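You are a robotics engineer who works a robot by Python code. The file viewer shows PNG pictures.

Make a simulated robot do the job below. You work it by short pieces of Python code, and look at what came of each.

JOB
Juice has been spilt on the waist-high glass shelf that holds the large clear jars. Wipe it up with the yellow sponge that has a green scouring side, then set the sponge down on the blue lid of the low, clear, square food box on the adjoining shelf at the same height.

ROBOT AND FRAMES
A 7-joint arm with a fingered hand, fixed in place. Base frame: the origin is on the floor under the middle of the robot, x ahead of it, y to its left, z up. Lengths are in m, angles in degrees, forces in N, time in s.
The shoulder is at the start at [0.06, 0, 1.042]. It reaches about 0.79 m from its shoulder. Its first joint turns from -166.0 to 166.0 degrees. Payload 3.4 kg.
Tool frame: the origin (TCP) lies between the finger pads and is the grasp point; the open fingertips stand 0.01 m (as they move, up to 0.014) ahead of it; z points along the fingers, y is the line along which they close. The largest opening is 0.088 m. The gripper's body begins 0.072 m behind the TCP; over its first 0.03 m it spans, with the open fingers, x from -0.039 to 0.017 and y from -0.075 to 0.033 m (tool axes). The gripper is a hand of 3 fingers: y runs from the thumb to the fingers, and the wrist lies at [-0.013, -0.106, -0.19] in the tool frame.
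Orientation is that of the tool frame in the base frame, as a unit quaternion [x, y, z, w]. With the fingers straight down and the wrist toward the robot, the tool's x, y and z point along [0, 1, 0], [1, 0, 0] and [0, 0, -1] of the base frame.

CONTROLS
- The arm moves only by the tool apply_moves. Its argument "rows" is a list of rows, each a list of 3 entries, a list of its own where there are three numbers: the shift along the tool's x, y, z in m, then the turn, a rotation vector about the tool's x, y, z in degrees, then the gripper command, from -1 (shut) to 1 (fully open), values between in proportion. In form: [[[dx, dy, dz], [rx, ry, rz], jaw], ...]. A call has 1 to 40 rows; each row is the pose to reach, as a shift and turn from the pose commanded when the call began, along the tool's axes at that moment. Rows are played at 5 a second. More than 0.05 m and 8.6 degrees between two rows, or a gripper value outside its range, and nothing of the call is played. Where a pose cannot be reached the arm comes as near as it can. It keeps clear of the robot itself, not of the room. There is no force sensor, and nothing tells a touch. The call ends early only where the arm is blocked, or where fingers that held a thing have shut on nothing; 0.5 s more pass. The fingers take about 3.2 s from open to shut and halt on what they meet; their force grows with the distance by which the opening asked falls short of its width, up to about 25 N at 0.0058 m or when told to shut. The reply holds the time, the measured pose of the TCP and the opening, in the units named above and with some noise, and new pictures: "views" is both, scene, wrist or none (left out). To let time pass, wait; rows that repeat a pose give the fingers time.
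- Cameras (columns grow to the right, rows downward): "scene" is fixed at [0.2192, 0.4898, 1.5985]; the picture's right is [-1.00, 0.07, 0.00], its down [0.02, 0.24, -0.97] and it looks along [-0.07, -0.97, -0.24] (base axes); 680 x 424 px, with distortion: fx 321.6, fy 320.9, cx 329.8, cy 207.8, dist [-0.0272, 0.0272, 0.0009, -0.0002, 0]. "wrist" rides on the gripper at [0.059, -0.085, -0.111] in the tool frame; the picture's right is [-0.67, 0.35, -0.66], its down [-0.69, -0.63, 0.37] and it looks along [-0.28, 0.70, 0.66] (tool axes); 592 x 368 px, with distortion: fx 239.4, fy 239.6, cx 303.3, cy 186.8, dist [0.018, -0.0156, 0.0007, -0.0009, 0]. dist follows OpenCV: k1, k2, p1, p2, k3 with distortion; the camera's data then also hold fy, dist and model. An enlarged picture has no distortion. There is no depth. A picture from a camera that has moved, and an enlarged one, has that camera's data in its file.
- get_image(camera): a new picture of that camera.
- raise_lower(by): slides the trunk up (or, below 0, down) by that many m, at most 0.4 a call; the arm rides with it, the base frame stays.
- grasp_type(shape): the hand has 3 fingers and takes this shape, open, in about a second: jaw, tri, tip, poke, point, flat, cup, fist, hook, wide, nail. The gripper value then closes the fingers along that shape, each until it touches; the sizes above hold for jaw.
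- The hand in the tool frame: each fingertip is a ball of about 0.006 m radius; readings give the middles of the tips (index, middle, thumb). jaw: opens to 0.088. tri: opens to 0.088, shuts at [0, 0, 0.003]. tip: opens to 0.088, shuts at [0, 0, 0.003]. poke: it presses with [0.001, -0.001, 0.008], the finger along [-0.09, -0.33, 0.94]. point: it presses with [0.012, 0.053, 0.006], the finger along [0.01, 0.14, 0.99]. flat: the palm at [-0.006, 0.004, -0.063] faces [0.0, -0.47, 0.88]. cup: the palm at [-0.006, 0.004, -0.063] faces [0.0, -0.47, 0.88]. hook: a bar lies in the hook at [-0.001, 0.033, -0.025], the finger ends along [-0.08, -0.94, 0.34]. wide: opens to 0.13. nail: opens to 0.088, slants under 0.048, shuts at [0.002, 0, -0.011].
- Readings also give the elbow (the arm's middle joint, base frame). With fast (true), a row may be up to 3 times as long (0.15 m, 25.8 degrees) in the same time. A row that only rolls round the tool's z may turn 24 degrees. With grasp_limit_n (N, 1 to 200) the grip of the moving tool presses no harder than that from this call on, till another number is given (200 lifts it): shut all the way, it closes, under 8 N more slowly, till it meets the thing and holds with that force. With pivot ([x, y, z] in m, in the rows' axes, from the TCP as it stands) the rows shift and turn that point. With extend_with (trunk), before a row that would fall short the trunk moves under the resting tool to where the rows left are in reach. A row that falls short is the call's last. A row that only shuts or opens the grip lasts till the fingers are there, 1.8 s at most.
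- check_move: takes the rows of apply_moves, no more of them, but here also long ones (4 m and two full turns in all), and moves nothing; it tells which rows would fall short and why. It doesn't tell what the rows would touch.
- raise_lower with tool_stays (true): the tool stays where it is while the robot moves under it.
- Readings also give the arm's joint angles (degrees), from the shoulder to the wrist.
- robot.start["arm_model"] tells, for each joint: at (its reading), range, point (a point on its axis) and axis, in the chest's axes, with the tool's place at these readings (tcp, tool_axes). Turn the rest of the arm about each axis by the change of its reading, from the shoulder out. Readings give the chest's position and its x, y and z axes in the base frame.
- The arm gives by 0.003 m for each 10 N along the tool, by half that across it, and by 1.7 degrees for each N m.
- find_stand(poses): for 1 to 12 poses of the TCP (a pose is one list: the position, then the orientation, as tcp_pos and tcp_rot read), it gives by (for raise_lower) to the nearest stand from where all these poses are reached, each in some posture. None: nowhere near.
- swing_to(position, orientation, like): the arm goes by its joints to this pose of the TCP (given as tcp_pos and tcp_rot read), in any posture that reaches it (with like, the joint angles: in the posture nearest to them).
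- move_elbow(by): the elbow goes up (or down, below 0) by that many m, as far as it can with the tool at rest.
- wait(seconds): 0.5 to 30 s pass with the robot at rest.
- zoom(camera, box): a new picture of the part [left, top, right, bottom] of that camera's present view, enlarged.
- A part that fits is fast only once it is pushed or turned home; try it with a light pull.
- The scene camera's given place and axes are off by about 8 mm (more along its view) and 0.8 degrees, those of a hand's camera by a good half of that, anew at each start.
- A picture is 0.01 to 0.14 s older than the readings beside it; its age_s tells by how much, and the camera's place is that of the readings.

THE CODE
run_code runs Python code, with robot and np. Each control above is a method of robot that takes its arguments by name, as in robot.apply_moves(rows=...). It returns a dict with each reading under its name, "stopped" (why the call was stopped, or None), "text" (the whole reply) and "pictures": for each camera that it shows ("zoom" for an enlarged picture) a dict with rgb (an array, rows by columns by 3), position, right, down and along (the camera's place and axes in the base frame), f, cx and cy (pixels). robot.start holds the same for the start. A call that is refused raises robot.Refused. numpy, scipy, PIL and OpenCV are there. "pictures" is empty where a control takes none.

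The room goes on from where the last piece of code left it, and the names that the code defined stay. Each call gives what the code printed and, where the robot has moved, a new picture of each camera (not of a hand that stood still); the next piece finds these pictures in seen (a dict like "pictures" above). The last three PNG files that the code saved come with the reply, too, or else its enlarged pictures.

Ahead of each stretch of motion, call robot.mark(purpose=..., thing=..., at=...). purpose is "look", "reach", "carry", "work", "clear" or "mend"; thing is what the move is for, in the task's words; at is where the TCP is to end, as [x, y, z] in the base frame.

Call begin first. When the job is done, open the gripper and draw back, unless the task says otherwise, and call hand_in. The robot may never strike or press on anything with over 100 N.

Request:
begin()

```text
The code runs in /workdir/runs/start0.
time: 0.0
tcp_pos: [0.1385, -0.3792, 1.1034]
tcp_rot: [0.707, 0.707, 0.001, 0.0]
width: 0.0876
shape: jaw
fingertips: [[0.0051, 0.0495, 0.0018], [-0.0092, 0.0506, 0.0031], [0.0008, -0.0499, 0.0008]]
joint angles: [89.5, 10.3, -5.2, 85.8, 37.8, 87.9, -97.5]
elbow: [0.0602, -0.0804, 1.2933]
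trunk travel left (down, up): [-0.515, 0.075]
chest position: [-0.0004, 0.0, 1.0431]
chest axes: [[1.0, 0.0002, 0.0009], [-0.0002, 1.0, 0.0001], [-0.0009, -0.0001, 1.0]]
at 0 s; pictures: scene, wrist
```

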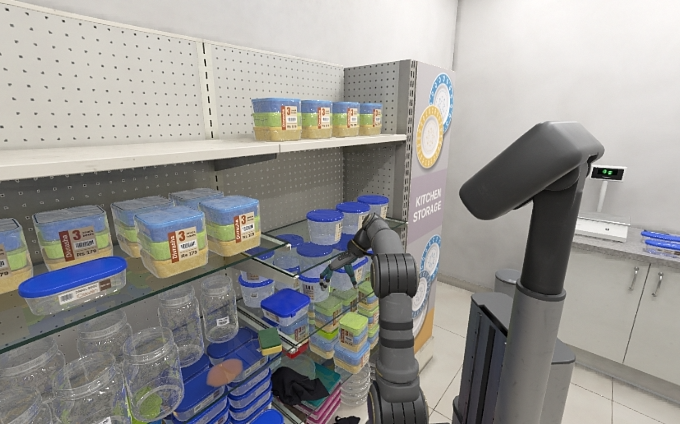

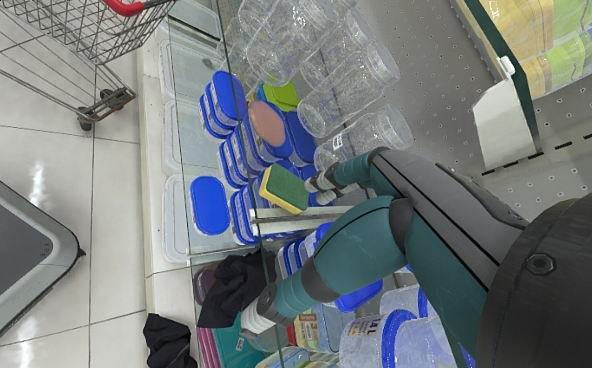

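```python
import json
from PIL import Image
s=robot.start
for k,v in s.items():
    if k!='pictures': print(k,v)
for k,p in s['pictures'].items():
    print(k,{a:b for a,b in p.items() if a!='rgb'})
z1=robot.zoom(camera='scene',box=[170,260,370,410])
z2=robot.zoom(camera='wrist',box=[200,70,400,250])
for z in (z1,z2):
    p=z['pictures']['zoom']
    print({a:b for a,b in p.items() if a!='rgb'},p['rgb'].shape)
```

```text
stopped None
text time: 0.0
tcp_pos: [0.1385, -0.3792, 1.1034]
tcp_rot: [0.707, 0.707, 0.001, 0.0]
width: 0.0876
shape: jaw
fingertips: [[0.0051, 0.0495, 0.0018], [-0.0092, 0.0506, 0.0031], [0.0008, -0.0499, 0.0008]]
joint angles: [89.5, 10.3, -5.2, 85.8, 37.8, 87.9, -97.5]
elbow: [0.0602, -0.0804, 1.2933]
trunk travel left (down, up): [-0.515, 0.075]
chest position: [-0.0004, 0.0, 1.0431]
chest axes: [[1.0, 0.0002, 0.0009], [-0.0002, 1.0, 0.0001], [-0.0009, -0.0001, 1.0]]
time 0.0
tcp_pos [0.1385, -0.3792, 1.1034]
tcp_rot [0.707, 0.707, 0.001, 0.0]
width 0.0876
shape jaw
fingertips [[0.0051, 0.0495, 0.0018], [-0.0092, 0.0506, 0.0031], [0.0008, -0.0499, 0.0008]]
joint angles [89.5, 10.3, -5.2, 85.8, 37.8, 87.9, -97.5]
elbow [0.0602, -0.0804, 1.2933]
trunk travel left (down, up) [-0.515, 0.075]
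chest position [-0.0004, 0.0, 1.0431]
chest axes [[1.0, 0.0002, 0.0009], [-0.0002, 1.0, 0.0001], [-0.0009, -0.0001, 1.0]]
arm_model {'at': [89.54, 10.34, -5.18, 85.83, 37.81, 87.94, -97.47], 'range': [[-164.0, 164.0], [-84.0, 118.0], [-147.0, 147.0], [2.0, 147.0], [-164.0, 164.0], [-115.0, 115.0], [-172.0, 172.0]], 'point': [[0.0608, 0.0001, -0.1532], [0.061, 0.0001, 0.0003], [0.0611, -0.0139, 0.0771], [0.0588, -0.0802, 0.2503], [0.0509, -0.1824, 0.2738], [0.0336, -0.3917, 0.2513], [0.0756, -0.3917, 0.1953]], 'axis': [[-0.0009, -0.0001, -1.0], [1.0, 0.0081, -0.0009], [0.0024, -0.1793, 0.9838], [0.9966, -0.0807, -0.0171], [-0.0821, -0.9909, -0.1066], [0.7925, -0.1297, 0.5959], [0.601, 0.0, -0.7993]], 'slides': [False, False, False, False, False, False, False], 'tcp': [0.1393, -0.379, 0.0614], 'tool_axes': [[-0.0002, 1.0, -0.0002], [1.0, 0.0002, -0.001], [-0.001, -0.0002, -1.0]]}
scene {'position': array([0.2192, 0.4898, 1.5985]), 'right': array([-0.9973,  0.0729,  0.    ]), 'down': array([ 0.0174,  0.2387, -0.9709]), 'along': array([-0.0708, -0.9683, -0.2394]), 'f': 321.6, 'cx': 329.8, 'cy': 207.8, 'fy': 320.9, 'dist': array([-0.0272,  0.0272,  0.0009, -0.0002,  0.    ]), 'model': 'radial', 'age_s': 0.056}
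wrist {'position': array([ 0.0528, -0.3199,  1.2147]), 'right': array([ 0.3498, -0.6693,  0.6555]), 'down': array([-0.6286, -0.6865, -0.3656]), 'along': array([ 0.6947, -0.2841, -0.6609]), 'f': 239.4, 'cx': 303.3, 'cy': 186.8, 'fy': 239.6, 'dist': array([ 0.018 , -0.0156,  0.0007, -0.0009,  0.    ]), 'model': 'radial', 'age_s': 0.046}
{'position': array([0.2192, 0.4898, 1.5985]), 'right': array([-0.9973,  0.0729,  0.    ]), 'down': array([ 0.0174,  0.2387, -0.9709]), 'along': array([-0.0708, -0.9683, -0.2394]), 'f': 900.4, 'cx': 508.1, 'cy': -146.7, 'age_s': 0.056} (423, 680, 3)
{'position': array([ 0.0528, -0.3199,  1.2147]), 'right': array([ 0.3498, -0.6693,  0.6555]), 'down': array([-0.6286, -0.6865, -0.3656]), 'along': array([ 0.6947, -0.2841, -0.6609]), 'f': 497.8, 'cx': 302.5, 'cy': 242.0, 'age_s': 0.046} (373, 592, 3)
at 0 s; pictures: 002_zoom.png, 003_zoom.png
```

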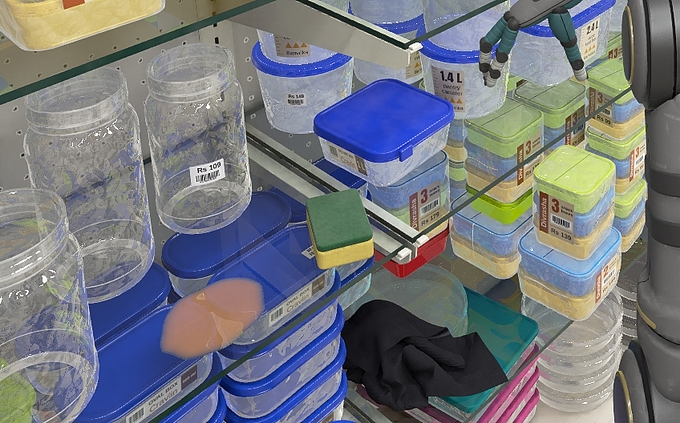

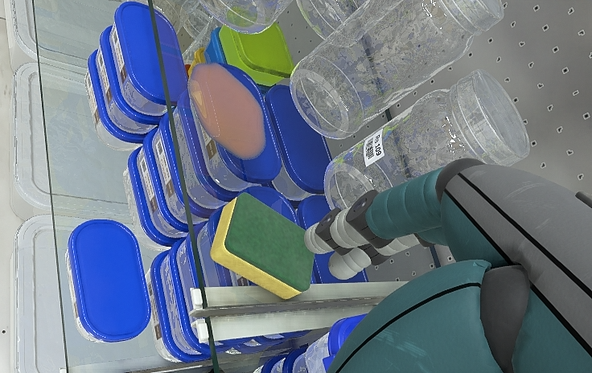

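```python
import cv2
from scipy.spatial.transform import Rotation as Rot
def Z(cam,box,name=None,scale=2):
    p=robot.zoom(camera=cam,box=box)['pictures']['zoom']
    if name:
        im=Image.fromarray(p['rgb']); im=im.resize((im.width*scale,im.height*scale),Image.BICUBIC); im.save(name)
        p['scale']=scale
    return p
def ray(p,uv):
    u,v=uv
    sc=p.get('scale',1)
    u=(u+.5)/sc-.5; v=(v+.5)/sc-.5
    if 'dist' in p and p['dist'] is not None:
        K=np.array([[p['f'],0,p['cx']],[0,p.get('fy',p['f']),p['cy']],[0,0,1]])
        x,y=cv2.undistortPoints(np.array([[[u,v]]],float),K,np.array(p['dist']))[0,0]
    else:
        x=(u-p['cx'])/p['f']; y=(v-p['cy'])/p['f']
    d=x*np.array(p['right'])+y*np.array(p['down'])+np.array(p['along'])
    return np.array(p['position']),d/np.linalg.norm(d)
def tri(*obs):
    A=np.zeros((3,3));b=np.zeros(3);R=[]
    for p,uv in obs:
        o,d=ray(p,uv);M=np.eye(3)-np.outer(d,d);A+=M;b+=M@o;R.append((o,M))
    X=np.linalg.solve(A,b)
    return X.round(4),[round(float(np.linalg.norm(M@(X-o))),4) for o,M in R]
def onz(p,uv,z):
    o,d=ray(p,uv);return (o+d*(z-o[2])/d[2]).round(4)
def proj(p,X):
    X=np.array(X,float)-p['position']
    c=np.array([X@p['right'],X@p['down'],X@p['along']])
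    if 'dist' in p and p['dist'] is not None:
        K=np.array([[p['f'],0,p['cx']],[0,p.get('fy',p['f']),p['cy']],[0,0,1]])
        uv=cv2.projectPoints(c[None],np.zeros(3),np.zeros(3),K,np.array(p['dist']))[0][0,0]
    else: uv=np.array([p['f']*c[0]/c[2]+p['cx'],p['f']*c[1]/c[2]+p['cy']])
    sc=p.get('scale',1)
    return (uv+.5)*sc-.5
S0=s['pictures']['scene'];W0=s['pictures']['wrist']
sA=Z('scene',[225,280,338,365],'a.png')
wA=Z('wrist',[235,150,345,240],'b.png')
sB=Z('scene',[170,325,283,410],'c.png')
```

```text
at 0 s; pictures: a.png, b.png, c.png
```

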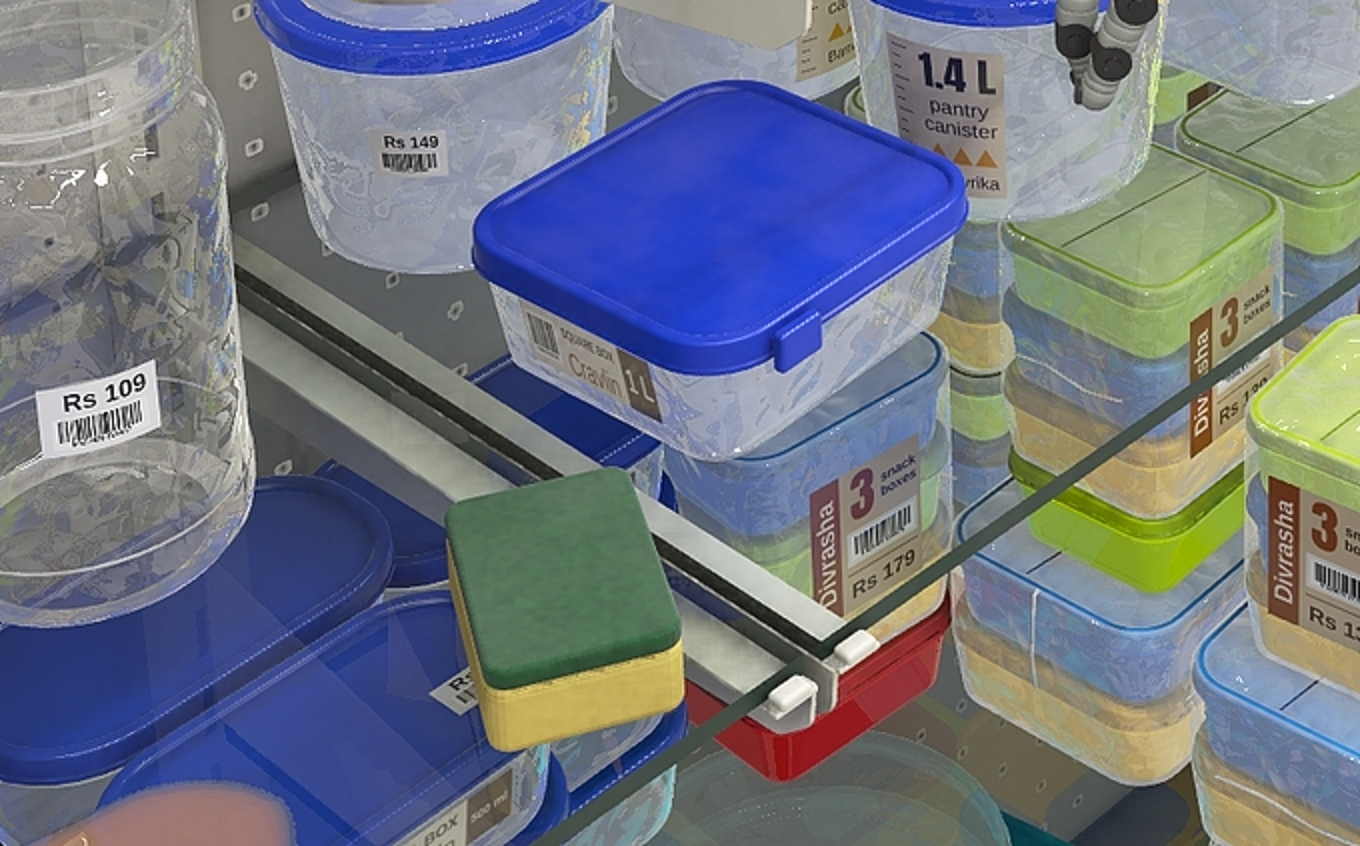

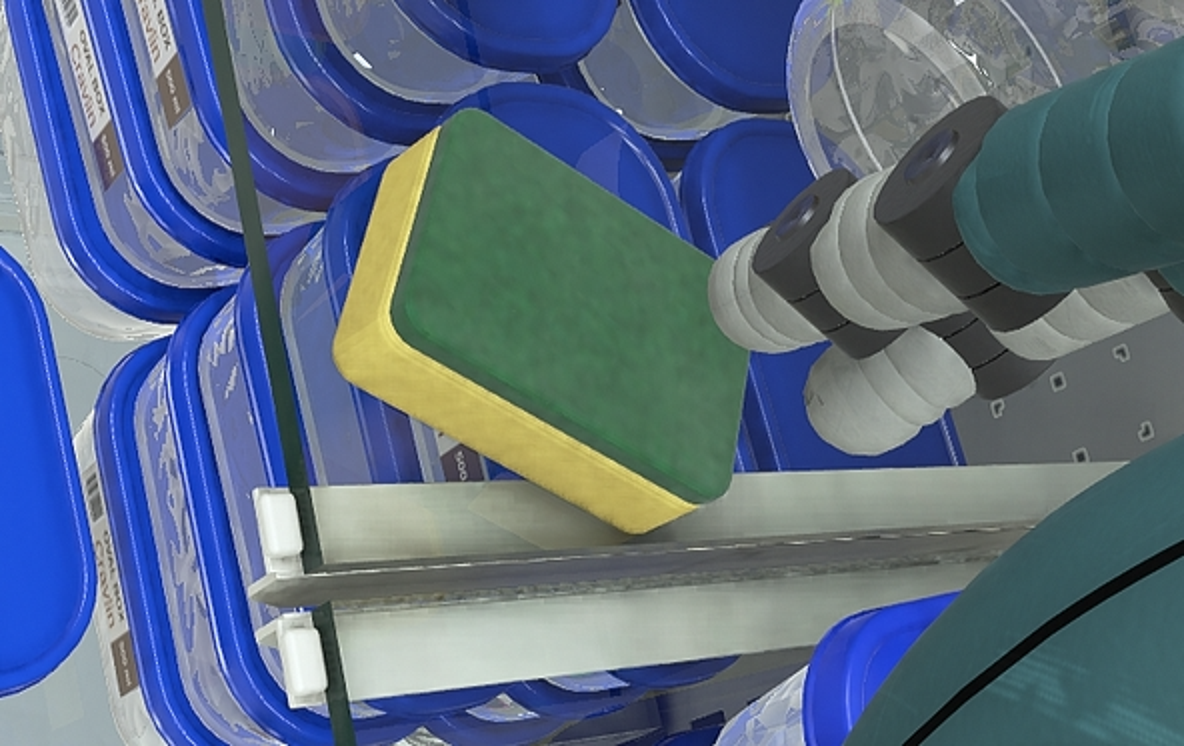

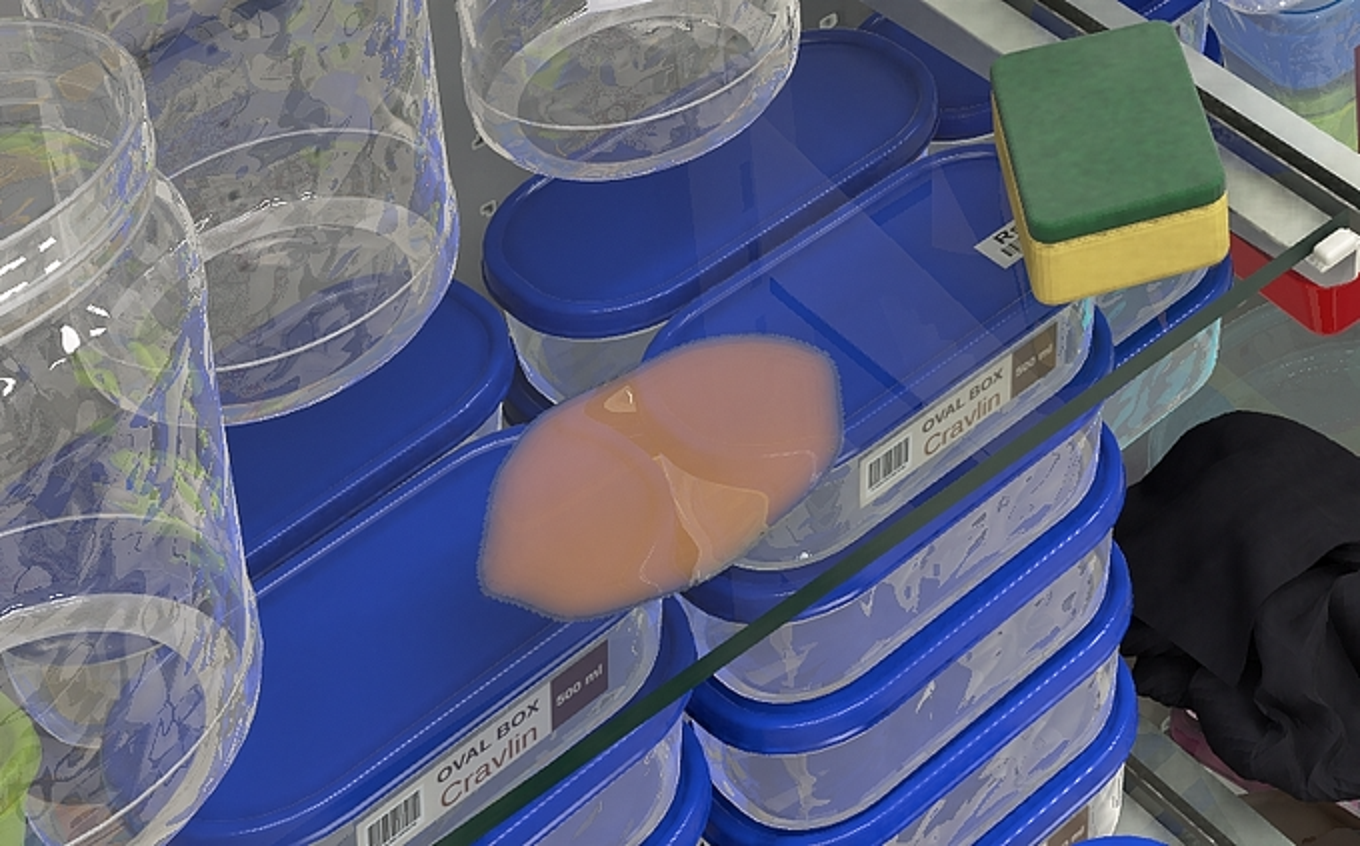

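```python
print('C',tri((sA,(686,625)),(wA,(396,325))))
print('D',tri((sA,(490,678)),(wA,(458,100))))
print('B',tri((sA,(627,460)),(wA,(725,500))))
print('Cbot',tri((sA,(684,700)),(wA,(338,370))))
print('clip1',tri((sA,(791,690)),(wA,(280,522))))
print('clip2',tri((sA,(857,643)),(wA,(304,660))))
sC=Z('scene',[130,180,400,350],'a.png')
wC=Z('wrist',[215,0,435,170],'b.png')
wD=Z('wrist',[380,0,592,190],'c.png')
```

```text
C (array([ 0.2983, -0.3949,  0.9343]), [0.011, 0.011])
D (array([ 0.3587, -0.3793,  0.929 ]), [0.0115, 0.0115])
B (array([ 0.3239, -0.4741,  0.9386]), [0.013, 0.013])
Cbot (array([ 0.3007, -0.3965,  0.9071]), [0.0096, 0.0096])
clip1 (array([ 0.267 , -0.405 ,  0.9034]), [0.0088, 0.0088])
clip2 (array([ 0.246 , -0.4226,  0.9069]), [0.0086, 0.0086])
at 0 s; pictures: a.png, b.png, c.png
```

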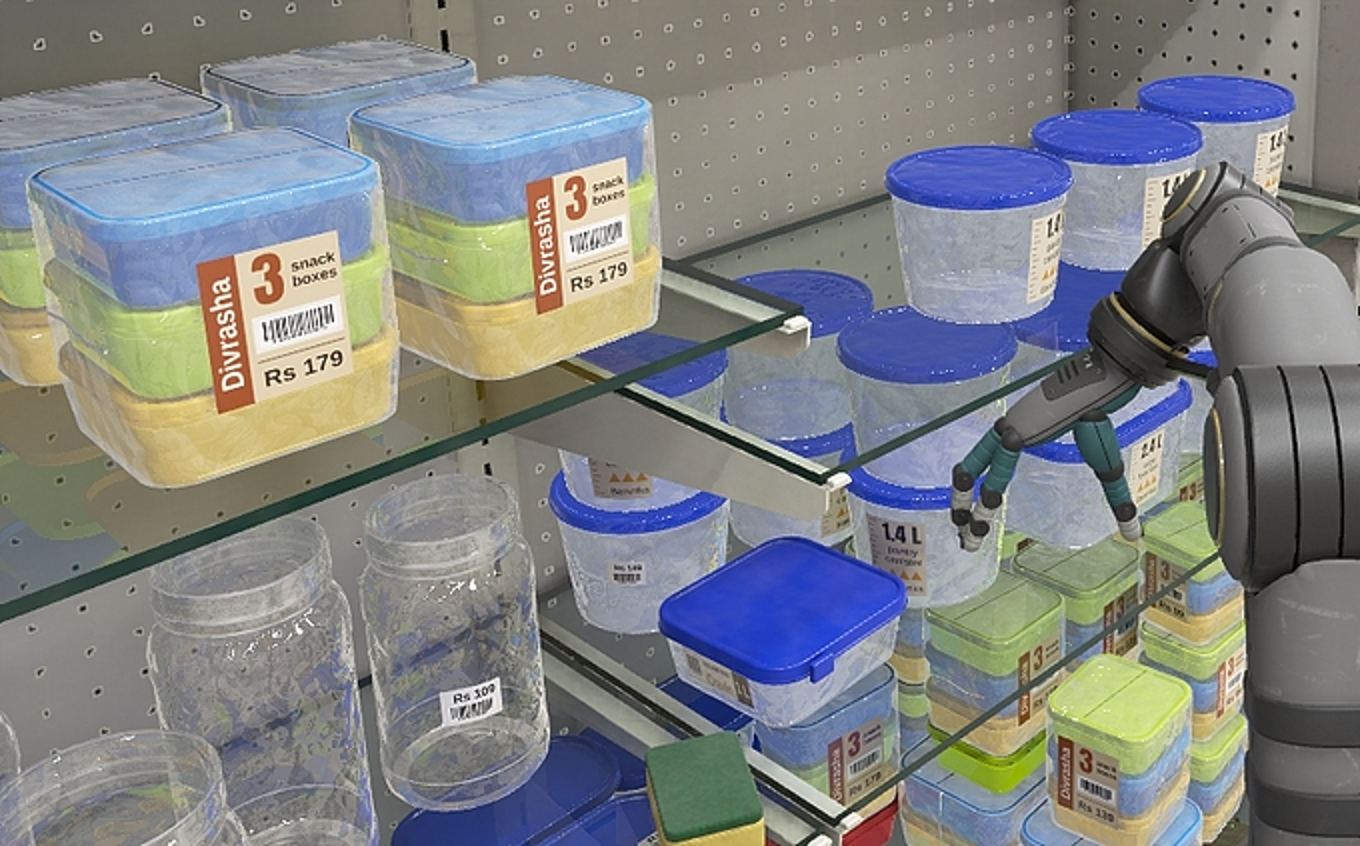

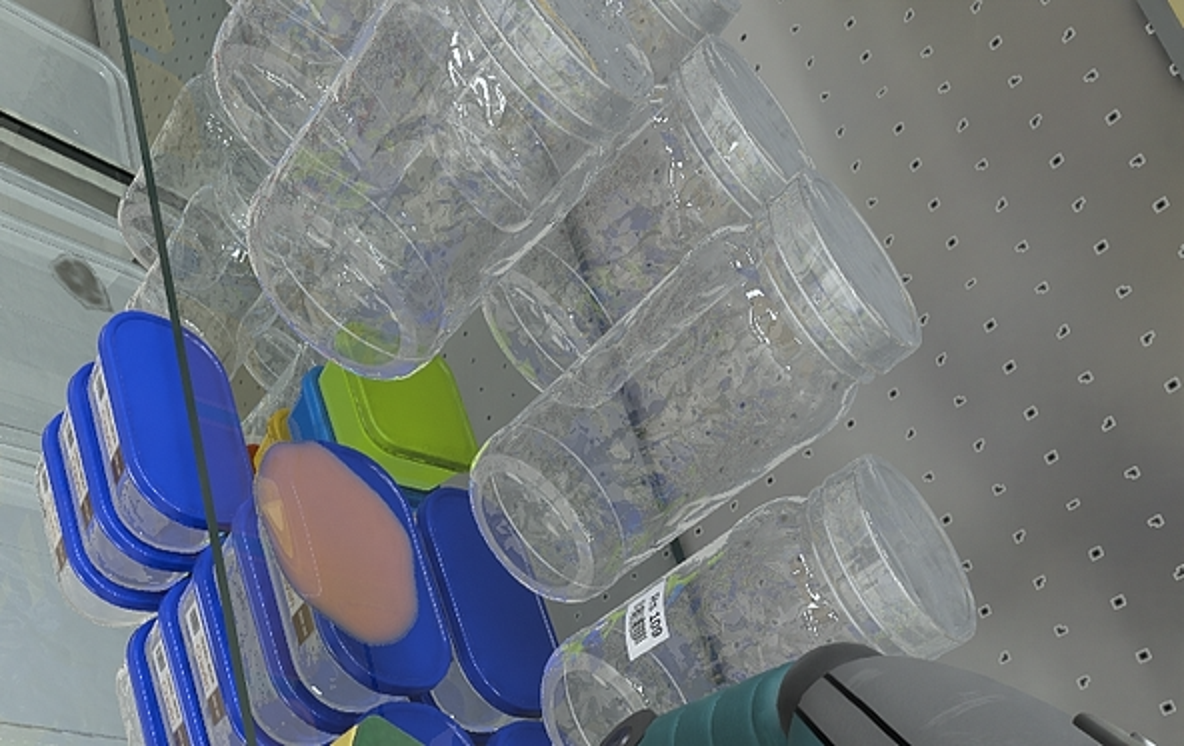

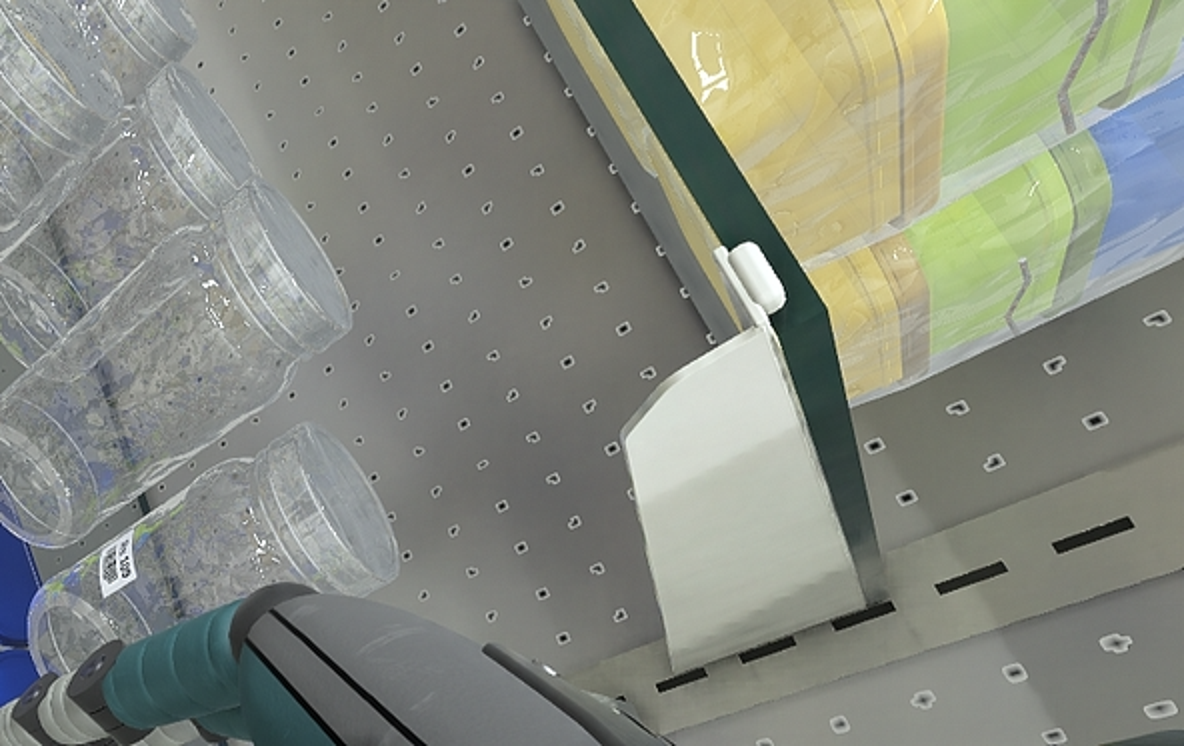

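```python
from PIL import ImageDraw
def TP(r): return np.array(r['tcp_pos']),Rot.from_quat(r['tcp_rot'])
P,R=TP(s)
tips=[P+R.apply(t) for t in s['fingertips']]
def draw(p,pts,name,r=5):
    sc=p.get('scale',1)
    im=Image.fromarray(p['rgb']); im=im.resize((im.width*sc,im.height*sc),Image.BICUBIC)
    d=ImageDraw.Draw(im)
    for X in pts:
        u,v=proj(p,X); d.line([u-r,v,u+r,v],fill='red');d.line([u,v-r,u,v+r],fill='red')
    im.save(name)
sH=Z('scene',[305,245,385,305],'a.png')
draw(sH,tips,'a.png')
wH=Z('wrist',[285,155,365,225],'b.png')
draw(wH,tips,'b.png')
wH2=Z('wrist',[220,280,300,350],'c.png')
draw(wH2,tips,'c.png')
for t in tips: print(t,proj(sH,t),proj(wH,t),proj(wH2,t))
print('upper clip',tri((sC,(796,324)),(wD,(757,277))))
```

```text
[ 0.18800249 -0.37409751  1.10167723] [315.86278904 775.75322052] [492.49759697 249.833919  ] [ 1187.28689762 -1085.24015647]
[ 0.18910434 -0.38839566  1.10035856] [308.09090298 747.1010601 ] [610.92515198 381.83259321] [1306.60474592 -952.24916646]
[ 0.08860118 -0.37839882  1.10253055] [778.19453987 744.28925949] [-121.75608593 1635.32588817] [568.4154893  310.66741403]
upper clip (array([ 0.2811, -0.4152,  1.2452]), [0.0171, 0.0171])
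at 0 s; pictures: a.png, b.png, c.png
```

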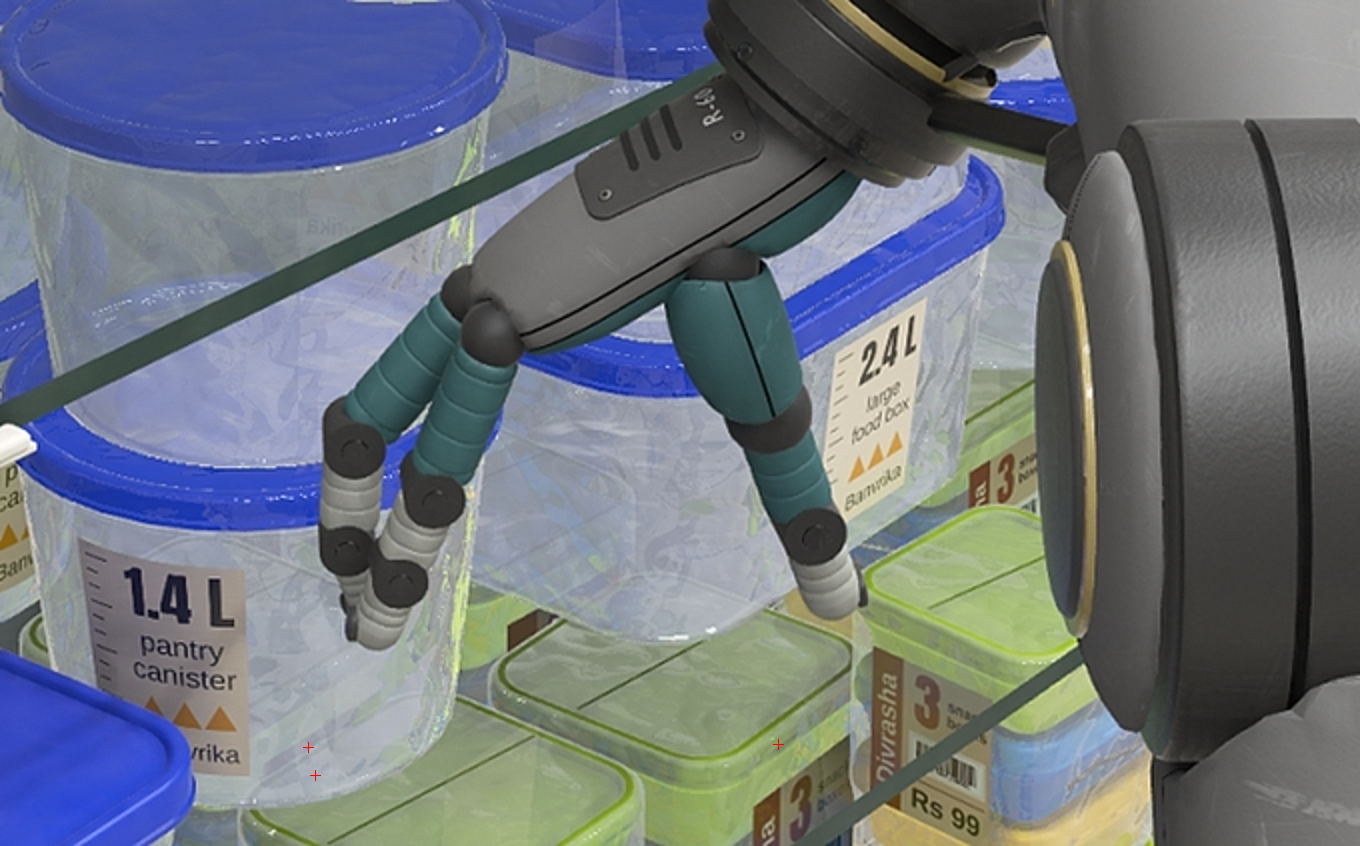

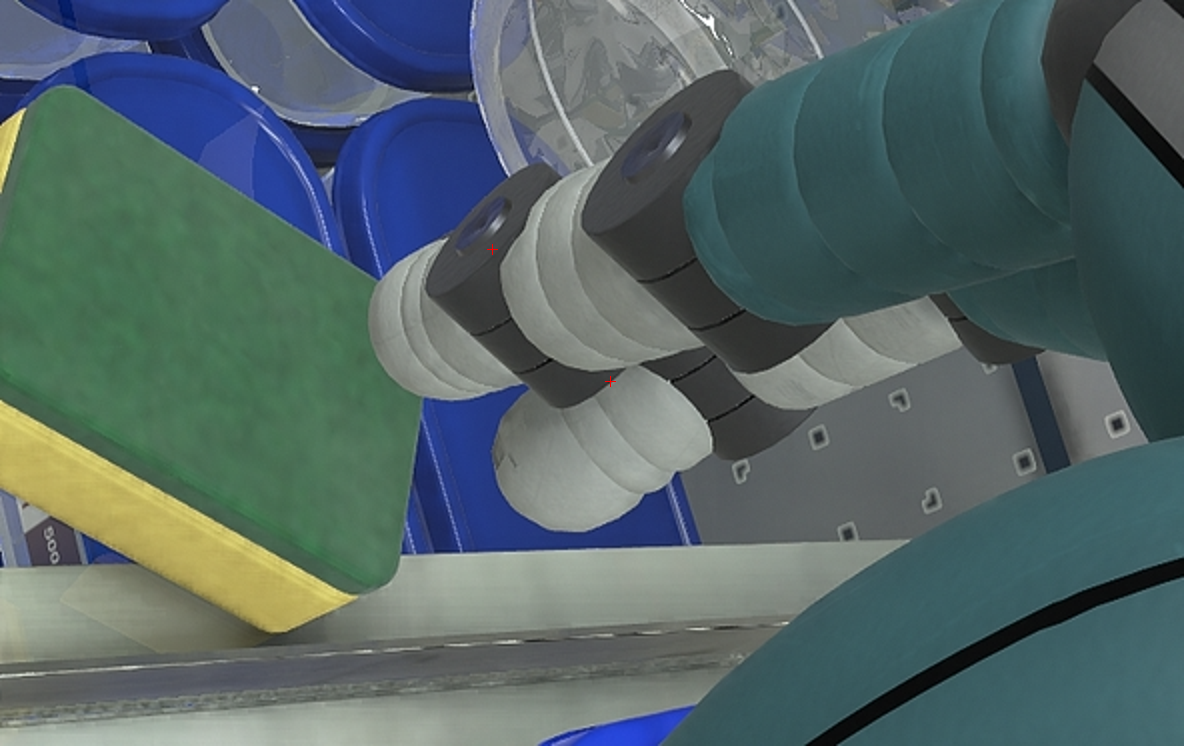

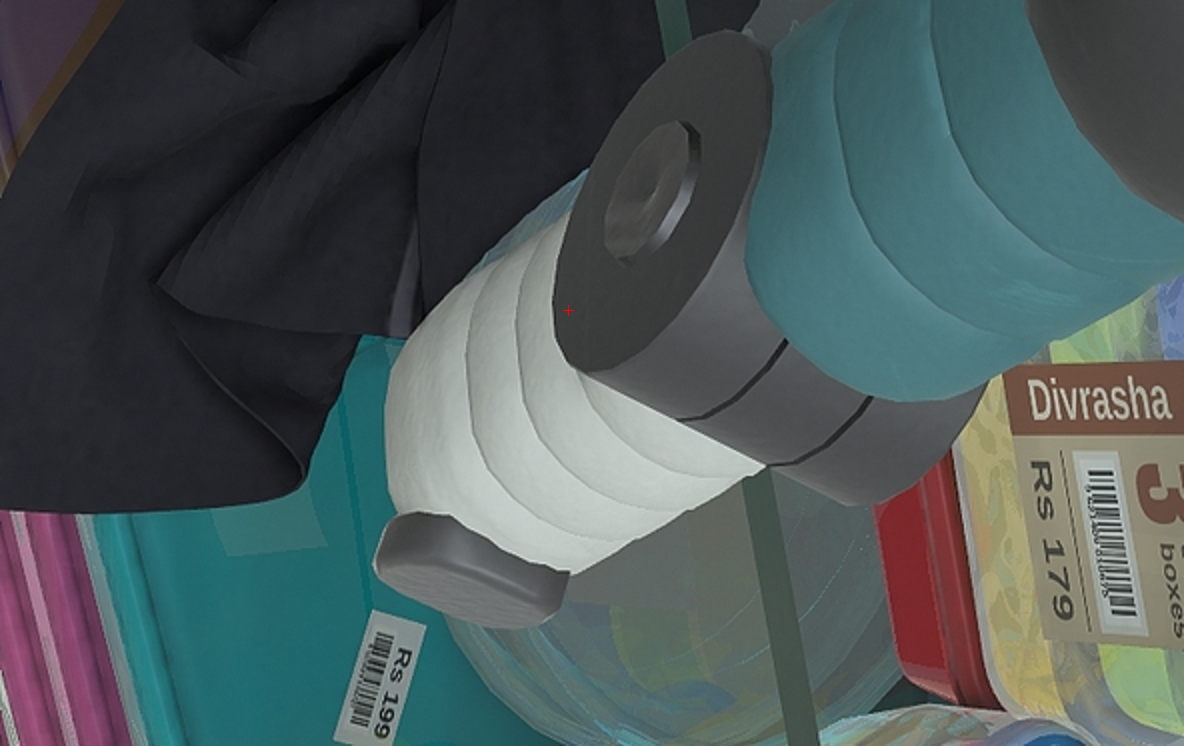

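```python
from scipy.optimize import least_squares
def tiles(cam,nx=3,ny=3):
    W,H=(680,424) if cam=='scene' else (592,368)
    out=[]
    for j in range(ny):
        for i in range(nx):
            out.append(Z(cam,[int(i*W/nx),int(j*H/ny),int((i+1)*W/nx),int((j+1)*H/ny)]))
    return out
lsd=cv2.createLineSegmentDetector()
def segs(ts,minlen=45):
    out=[]
    for p in ts:
        g=cv2.cvtColor(p['rgb'],cv2.COLOR_RGB2GRAY)
        L=lsd.detect(g)[0]
        if L is None: continue
        for x1,y1,x2,y2 in L.reshape(-1,4):
            l=np.hypot(x2-x1,y2-y1)
            if l<minlen: continue
            a=ray(p,(x1,y1))[1];b=ray(p,(x2,y2))[1];n=np.cross(a,b);n/=np.linalg.norm(n)
            out.append((n,l,a,b))
    return out
TS=tiles('scene');TW=tiles('wrist')
GS=segs(TS);GW=segs(TW)
print(len(GS),len(GW))
def fitvp(G,yaw0,full,name):
    N=np.array([g[0] for g in G]);L=np.array([g[1] for g in G])
    def D(x): return (Rot.from_rotvec([x[0],x[1],0],degrees=True)*Rot.from_euler('z',x[2],degrees=True)).as_matrix()
    x=np.array([0,0,yaw0],float)
    for th in (0.05,0.03,0.015,0.008,0.005,0.004):
        E=N@D(x);k=np.abs(E).argmin(1);m=np.abs(E).min(1)<th
        f=lambda x:((N@D(x))[np.arange(len(N)),k]*L/100)[m]
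        r=least_squares(f,x,loss='soft_l1',f_scale=0.001);x=r.x
    print(x,[int((m&(k==i)).sum()) for i in range(3)],np.sqrt(np.diag(np.linalg.inv(r.jac.T@r.jac)))*np.std(r.fun))
    im=Image.fromarray(full['rgb']);im=im.resize((im.width*2,im.height*2));d=ImageDraw.Draw(im)
    for g,kk,mm in zip(G,k,m):
        if mm:
            a=proj(full,full['position']+g[2])*2;b=proj(full,full['position']+g[3])*2
            d.line([*a,*b],fill=['red','lime','cyan'][kk],width=2)
    im.save(name)
    return x,[(g[0],g[1],kk) for g,kk,mm in zip(G,k,m) if mm]
a=onz(wA,(337,700),0.9);b=onz(wC,(115,0),0.9);print(a,b,np.degrees(np.arctan2(*(b-a)[1::-1])))
y0=np.degrees(np.arctan2(*(b-a)[1::-1]))
xs,LS=fitvp(GS,y0,S0,'a.png');xw,LW=fitvp(GW,y0,W0,'b.png')
```

```text
349 378
[ 0.2392 -0.4295  0.9   ] [ 0.5957 -0.0666  0.9   ] 45.50970713854454
[-1.52281565  0.4067895  44.64627102] [47, 45, 56] [0.0112394  0.01125075 0.02611315]
[-2.50062902e-01 -4.93833392e-03  4.52285273e+01] [48, 34, 11] [0.03170751 0.03209956 0.01169519]
at 0 s; pictures: a.png, b.png
```

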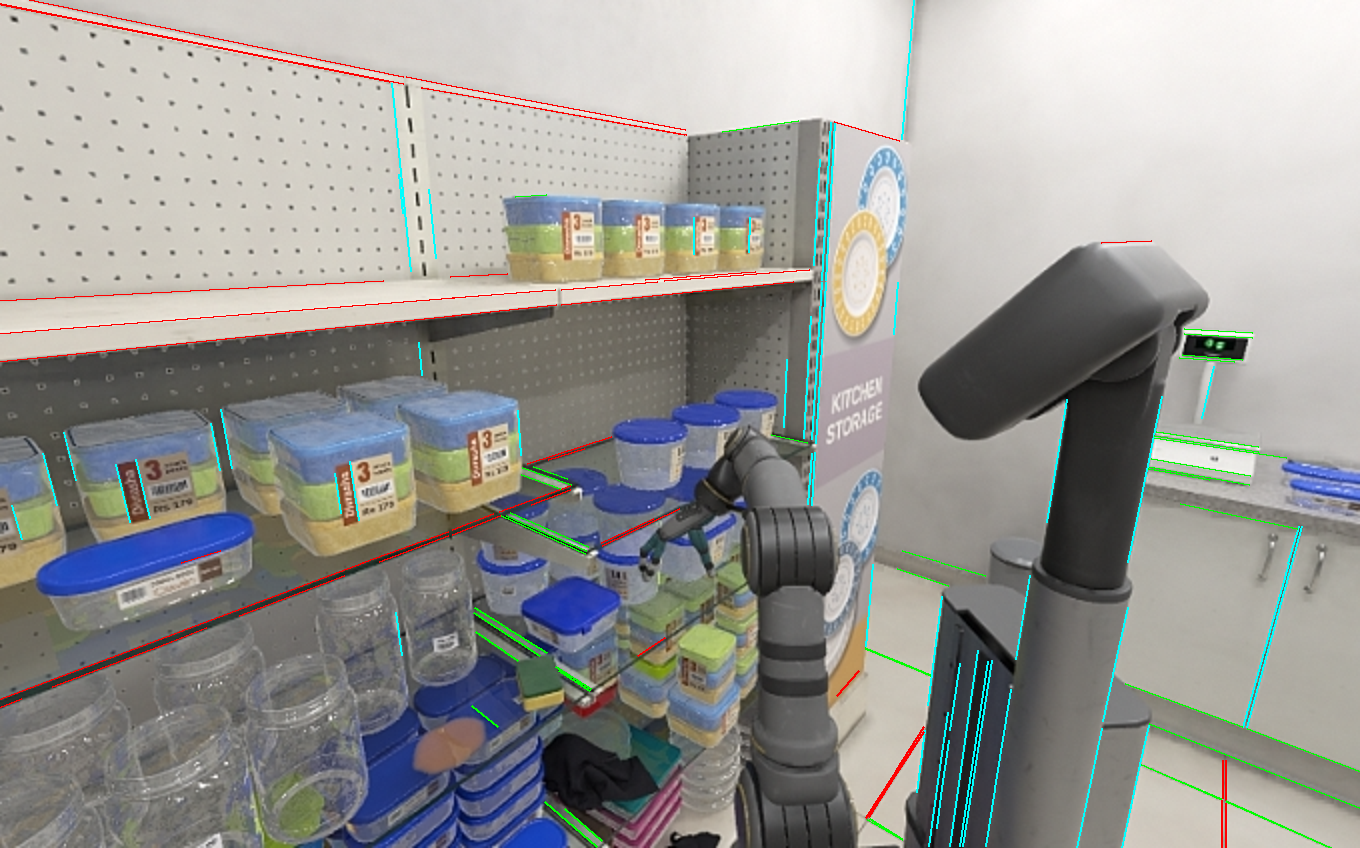

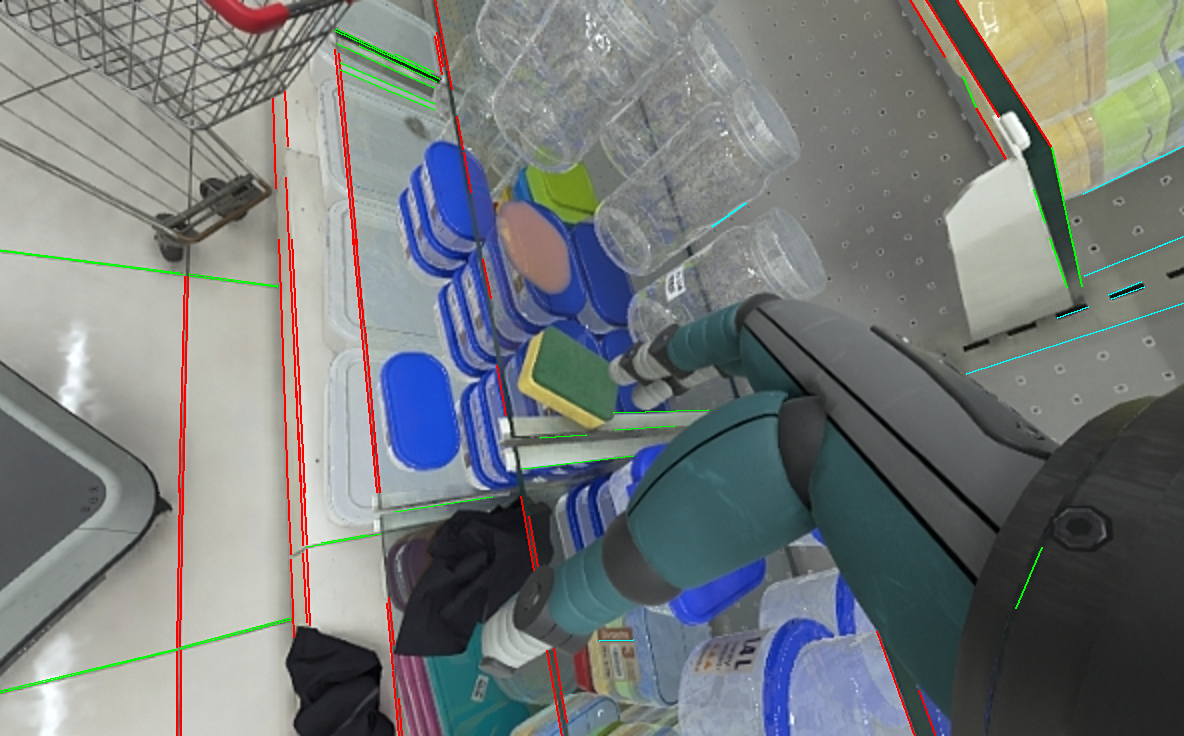

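```python
def Dm(x): return (Rot.from_rotvec([x[0],x[1],0],degrees=True)*Rot.from_euler('z',x[2],degrees=True))
P0,R0=TP(s)
def camR(p): return np.array([p['right'],p['down'],p['along']]).T
CW0=camR(W0)
def corr(p,c):
    # c: yaw, scene dt(3), wrist dt in camera axes(3)
    q=dict(p)
    Y=Rot.from_euler('z',c[0],degrees=True)
    if np.linalg.norm(p['position']-S0['position'])<1e-3:
        M=(Y*Dm(xs).inv()).as_matrix()@camR(p); q['position']=p['position']+c[1:4]
    else:
        E=CW0.T@(Y*Dm(xw).inv()).as_matrix()@CW0
        M=camR(p)@E; q['position']=p['position']+camR(p)@c[4:7]
    q['right'],q['down'],q['along']=M.T
    return q
known=[(sH,(378,622),tips[0],6),(sH,(829,590),tips[2],6),(wH,(452,318),tips[0],10),(wH,(575,451),tips[1],10),(wH2,(515,425),tips[2],25)]
pairs=[[(sA,(686,625)),(wA,(396,325))],[(sA,(490,678)),(wA,(458,100))],[(sA,(627,460)),(wA,(725,500))],
 [(sA,(791,690)),(wA,(280,522))],[(sA,(857,643)),(wA,(304,660))],[(sC,(796,324)),(wD,(757,277))]]
def bundle(known,pairs,c0=None):
    c0=np.r_[45,np.zeros(6)] if c0 is None else c0
    X0=np.concatenate([tri(*[(corr(p,c0),uv) for p,uv in o])[0] for o in pairs])
    def f(x):
        c=x[:7];r=[(c[0]-xs[2])/0.8,(c[0]-xw[2])/0.45,*(c[1:4]/0.01),*(c[4:7]/0.005)]
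        for p,uv,X,sg in known: r+=list((proj(corr(p,c),X)-uv)/sg)
        for i,o in enumerate(pairs):
            for p,uv in o: r+=list((proj(corr(p,c),x[7+3*i:10+3*i])-uv)/3)
        return np.array(r)
    r=least_squares(f,np.r_[c0,X0],x_scale='jac')
    sd=np.sqrt(np.diag(np.linalg.inv(r.jac.T@r.jac)))
    print(r.x[:7].round(4),sd[:7].round(4));print(r.fun.round(1))
    return r.x[:7],r.x[7:].reshape(-1,3),sd[7:].reshape(-1,3)
np.set_printoptions(suppress=True,precision=4,linewidth=160)
cal,X,sd=bundle(known,pairs)
print(np.c_[X,sd])
ea=np.array([1,1,0])/2**.5; en=np.array([1,-1,0])/2**.5
def sh(X): X=np.array(X); return np.array([X@ea,X@en,X[2]])
def ba(a,n,z): return a*ea+n*en+np.array([0,0,z])
for x in X: print(sh(x))
```

```text
[45.1372  0.0025  0.005  -0.0029  0.0032 -0.005  -0.    ] [0.3024 0.0047 0.0072 0.004  0.0005 0.0008 0.0016]
[ 0.6 -0.2  0.2  0.5 -0.3  0.6 -1.  -0.  -0.7 -0.3  0.3 -0.1  0.1  0.2 -0.2 -0.2 -0.3 -0.   0.6  0.6  0.5 -0.2  0.   0.1  0.  -0.   0.1  0.1  0.1 -0.  -0.2
 -0.2 -0.2  0.1 -0.2 -0.2 -0.1  0.1  0.  -0.  -0.  -0. ]
[[ 0.322  -0.3962  0.8991  0.002   0.0013  0.0024]
 [ 0.3833 -0.3774  0.8981  0.0024  0.0015  0.0025]
 [ 0.3498 -0.4828  0.9012  0.0023  0.0019  0.0025]
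 [ 0.2905 -0.4092  0.8625  0.0018  0.0013  0.0027]
 [ 0.2691 -0.4303  0.863   0.0017  0.0013  0.0028]
 [ 0.2907 -0.4092  1.2332  0.0025  0.0014  0.0013]]
[-0.0525  0.5078  0.8991]
[0.0042 0.5379 0.8981]
[-0.0941  0.5888  0.9012]
[-0.0839  0.4948  0.8625]
[-0.114   0.4945  0.863 ]
[-0.0838  0.4949  1.2332]
at 0 s; pictures: none, as the robot has not moved
```

```python
C=lambda p:corr(p,cal)
def onplane(p,uv,nrm,d):
    o,r=ray(p,uv);return o+r*(d-o@nrm)/(r@nrm)
print('sponge bottom',sh(tri((C(sA),(684,700)),(C(wA),(338,370)))[0]))
print('upper glass corner top',sh(tri((C(sC),(803,306)),(C(wD),(828,308)))[0]))
# front edge of lower glass (top and bottom) on plane n=0.498
for nn in (0.497,0.499):
  print(nn,[sh(onplane(C(p),uv,en,nn)) for p,uv in [(wA,(310,480)),(wA,(288,480)),(sA,(1000,522)),(sA,(1000,541)),(sC,(400,444)),(sC,(400,460)),(sC,(920,420)),(sC,(920,431))]])
print('adj clip',sh(onplane(C(sC),(838,482),en,0.4948)))
for uv in [(829,511),(510,433),(620,462)]: print('adj bracket',sh(onplane(C(sC),uv,ea,-0.102)))
for uv in [(622,435),(673,671),(757,325),(863,607)]: print('own bracket',sh(onplane(C(wD),uv,ea,-0.096)))
zg=0.868
sp=[(478,575),(490,490),(525,428),(600,385),(680,345),(750,334),(820,348),(843,400),(840,460),(770,535),(700,582),(620,612),(560,620),(500,600)]
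spill=np.array([onz(C(sB),uv,zg) for uv in sp])
print(np.array([sh(x) for x in spill]))
draw(C(wC),spill,'a.png')
wE=Z('wrist',[295,205,415,325],'b.png')
wF=Z('wrist',[330,240,520,368],'c.png')
```

```text
sponge bottom [-0.0518  0.5112  0.8697]
upper glass corner top [-0.0947  0.5004  1.2399]
0.497 [array([-0.078 ,  0.497 ,  0.8732]), array([-0.0753,  0.497 ,  0.865 ]), array([-0.1871,  0.497 ,  0.8683]), array([-0.1869,  0.497 ,  0.8605]), array([0.1698, 0.497 , 1.2477]), array([0.1707, 0.497 , 1.2395]), array([-0.1906,  0.497 ,  1.1306]), array([-0.1904,  0.497 ,  1.1227])]
0.499 [array([-0.077 ,  0.499 ,  0.8702]), array([-0.0744,  0.499 ,  0.862 ]), array([-0.1891,  0.499 ,  0.8662]), array([-0.1889,  0.499 ,  0.8584]), array([0.1688, 0.499 , 1.2467]), array([0.1697, 0.499 , 1.2385]), array([-0.1926,  0.499 ,  1.1293]), array([-0.1924,  0.499 ,  1.1213])]
adj clip [-0.113   0.4948  1.1162]
adj bracket [-0.102   0.492   1.1012]
adj bracket [-0.102   0.8676  1.0365]
adj bracket [-0.102   0.7184  1.0605]
own bracket [-0.096   0.5056  1.2023]
own bracket [-0.096   0.8666  1.1504]
own bracket [-0.096   0.4868  1.2293]
own bracket [-0.096   0.88    1.2291]
[[0.178  0.5737 0.868 ]
 [0.1595 0.6013 0.868 ]
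 [0.1397 0.6165 0.868 ]
 [0.115  0.6154 0.868 ]
 [0.0892 0.612  0.868 ]
 [0.0718 0.5994 0.868 ]
 [0.0607 0.5771 0.868 ]
 [0.0688 0.5525 0.868 ]
 [0.0837 0.5321 0.868 ]
 [0.114  0.5227 0.868 ]
 [0.1371 0.5228 0.868 ]
 [0.1581 0.5305 0.868 ]
 [0.1708 0.5408 0.868 ]
 [0.1785 0.5604 0.868 ]]
at 0 s; pictures: a.png, b.png, c.png
```

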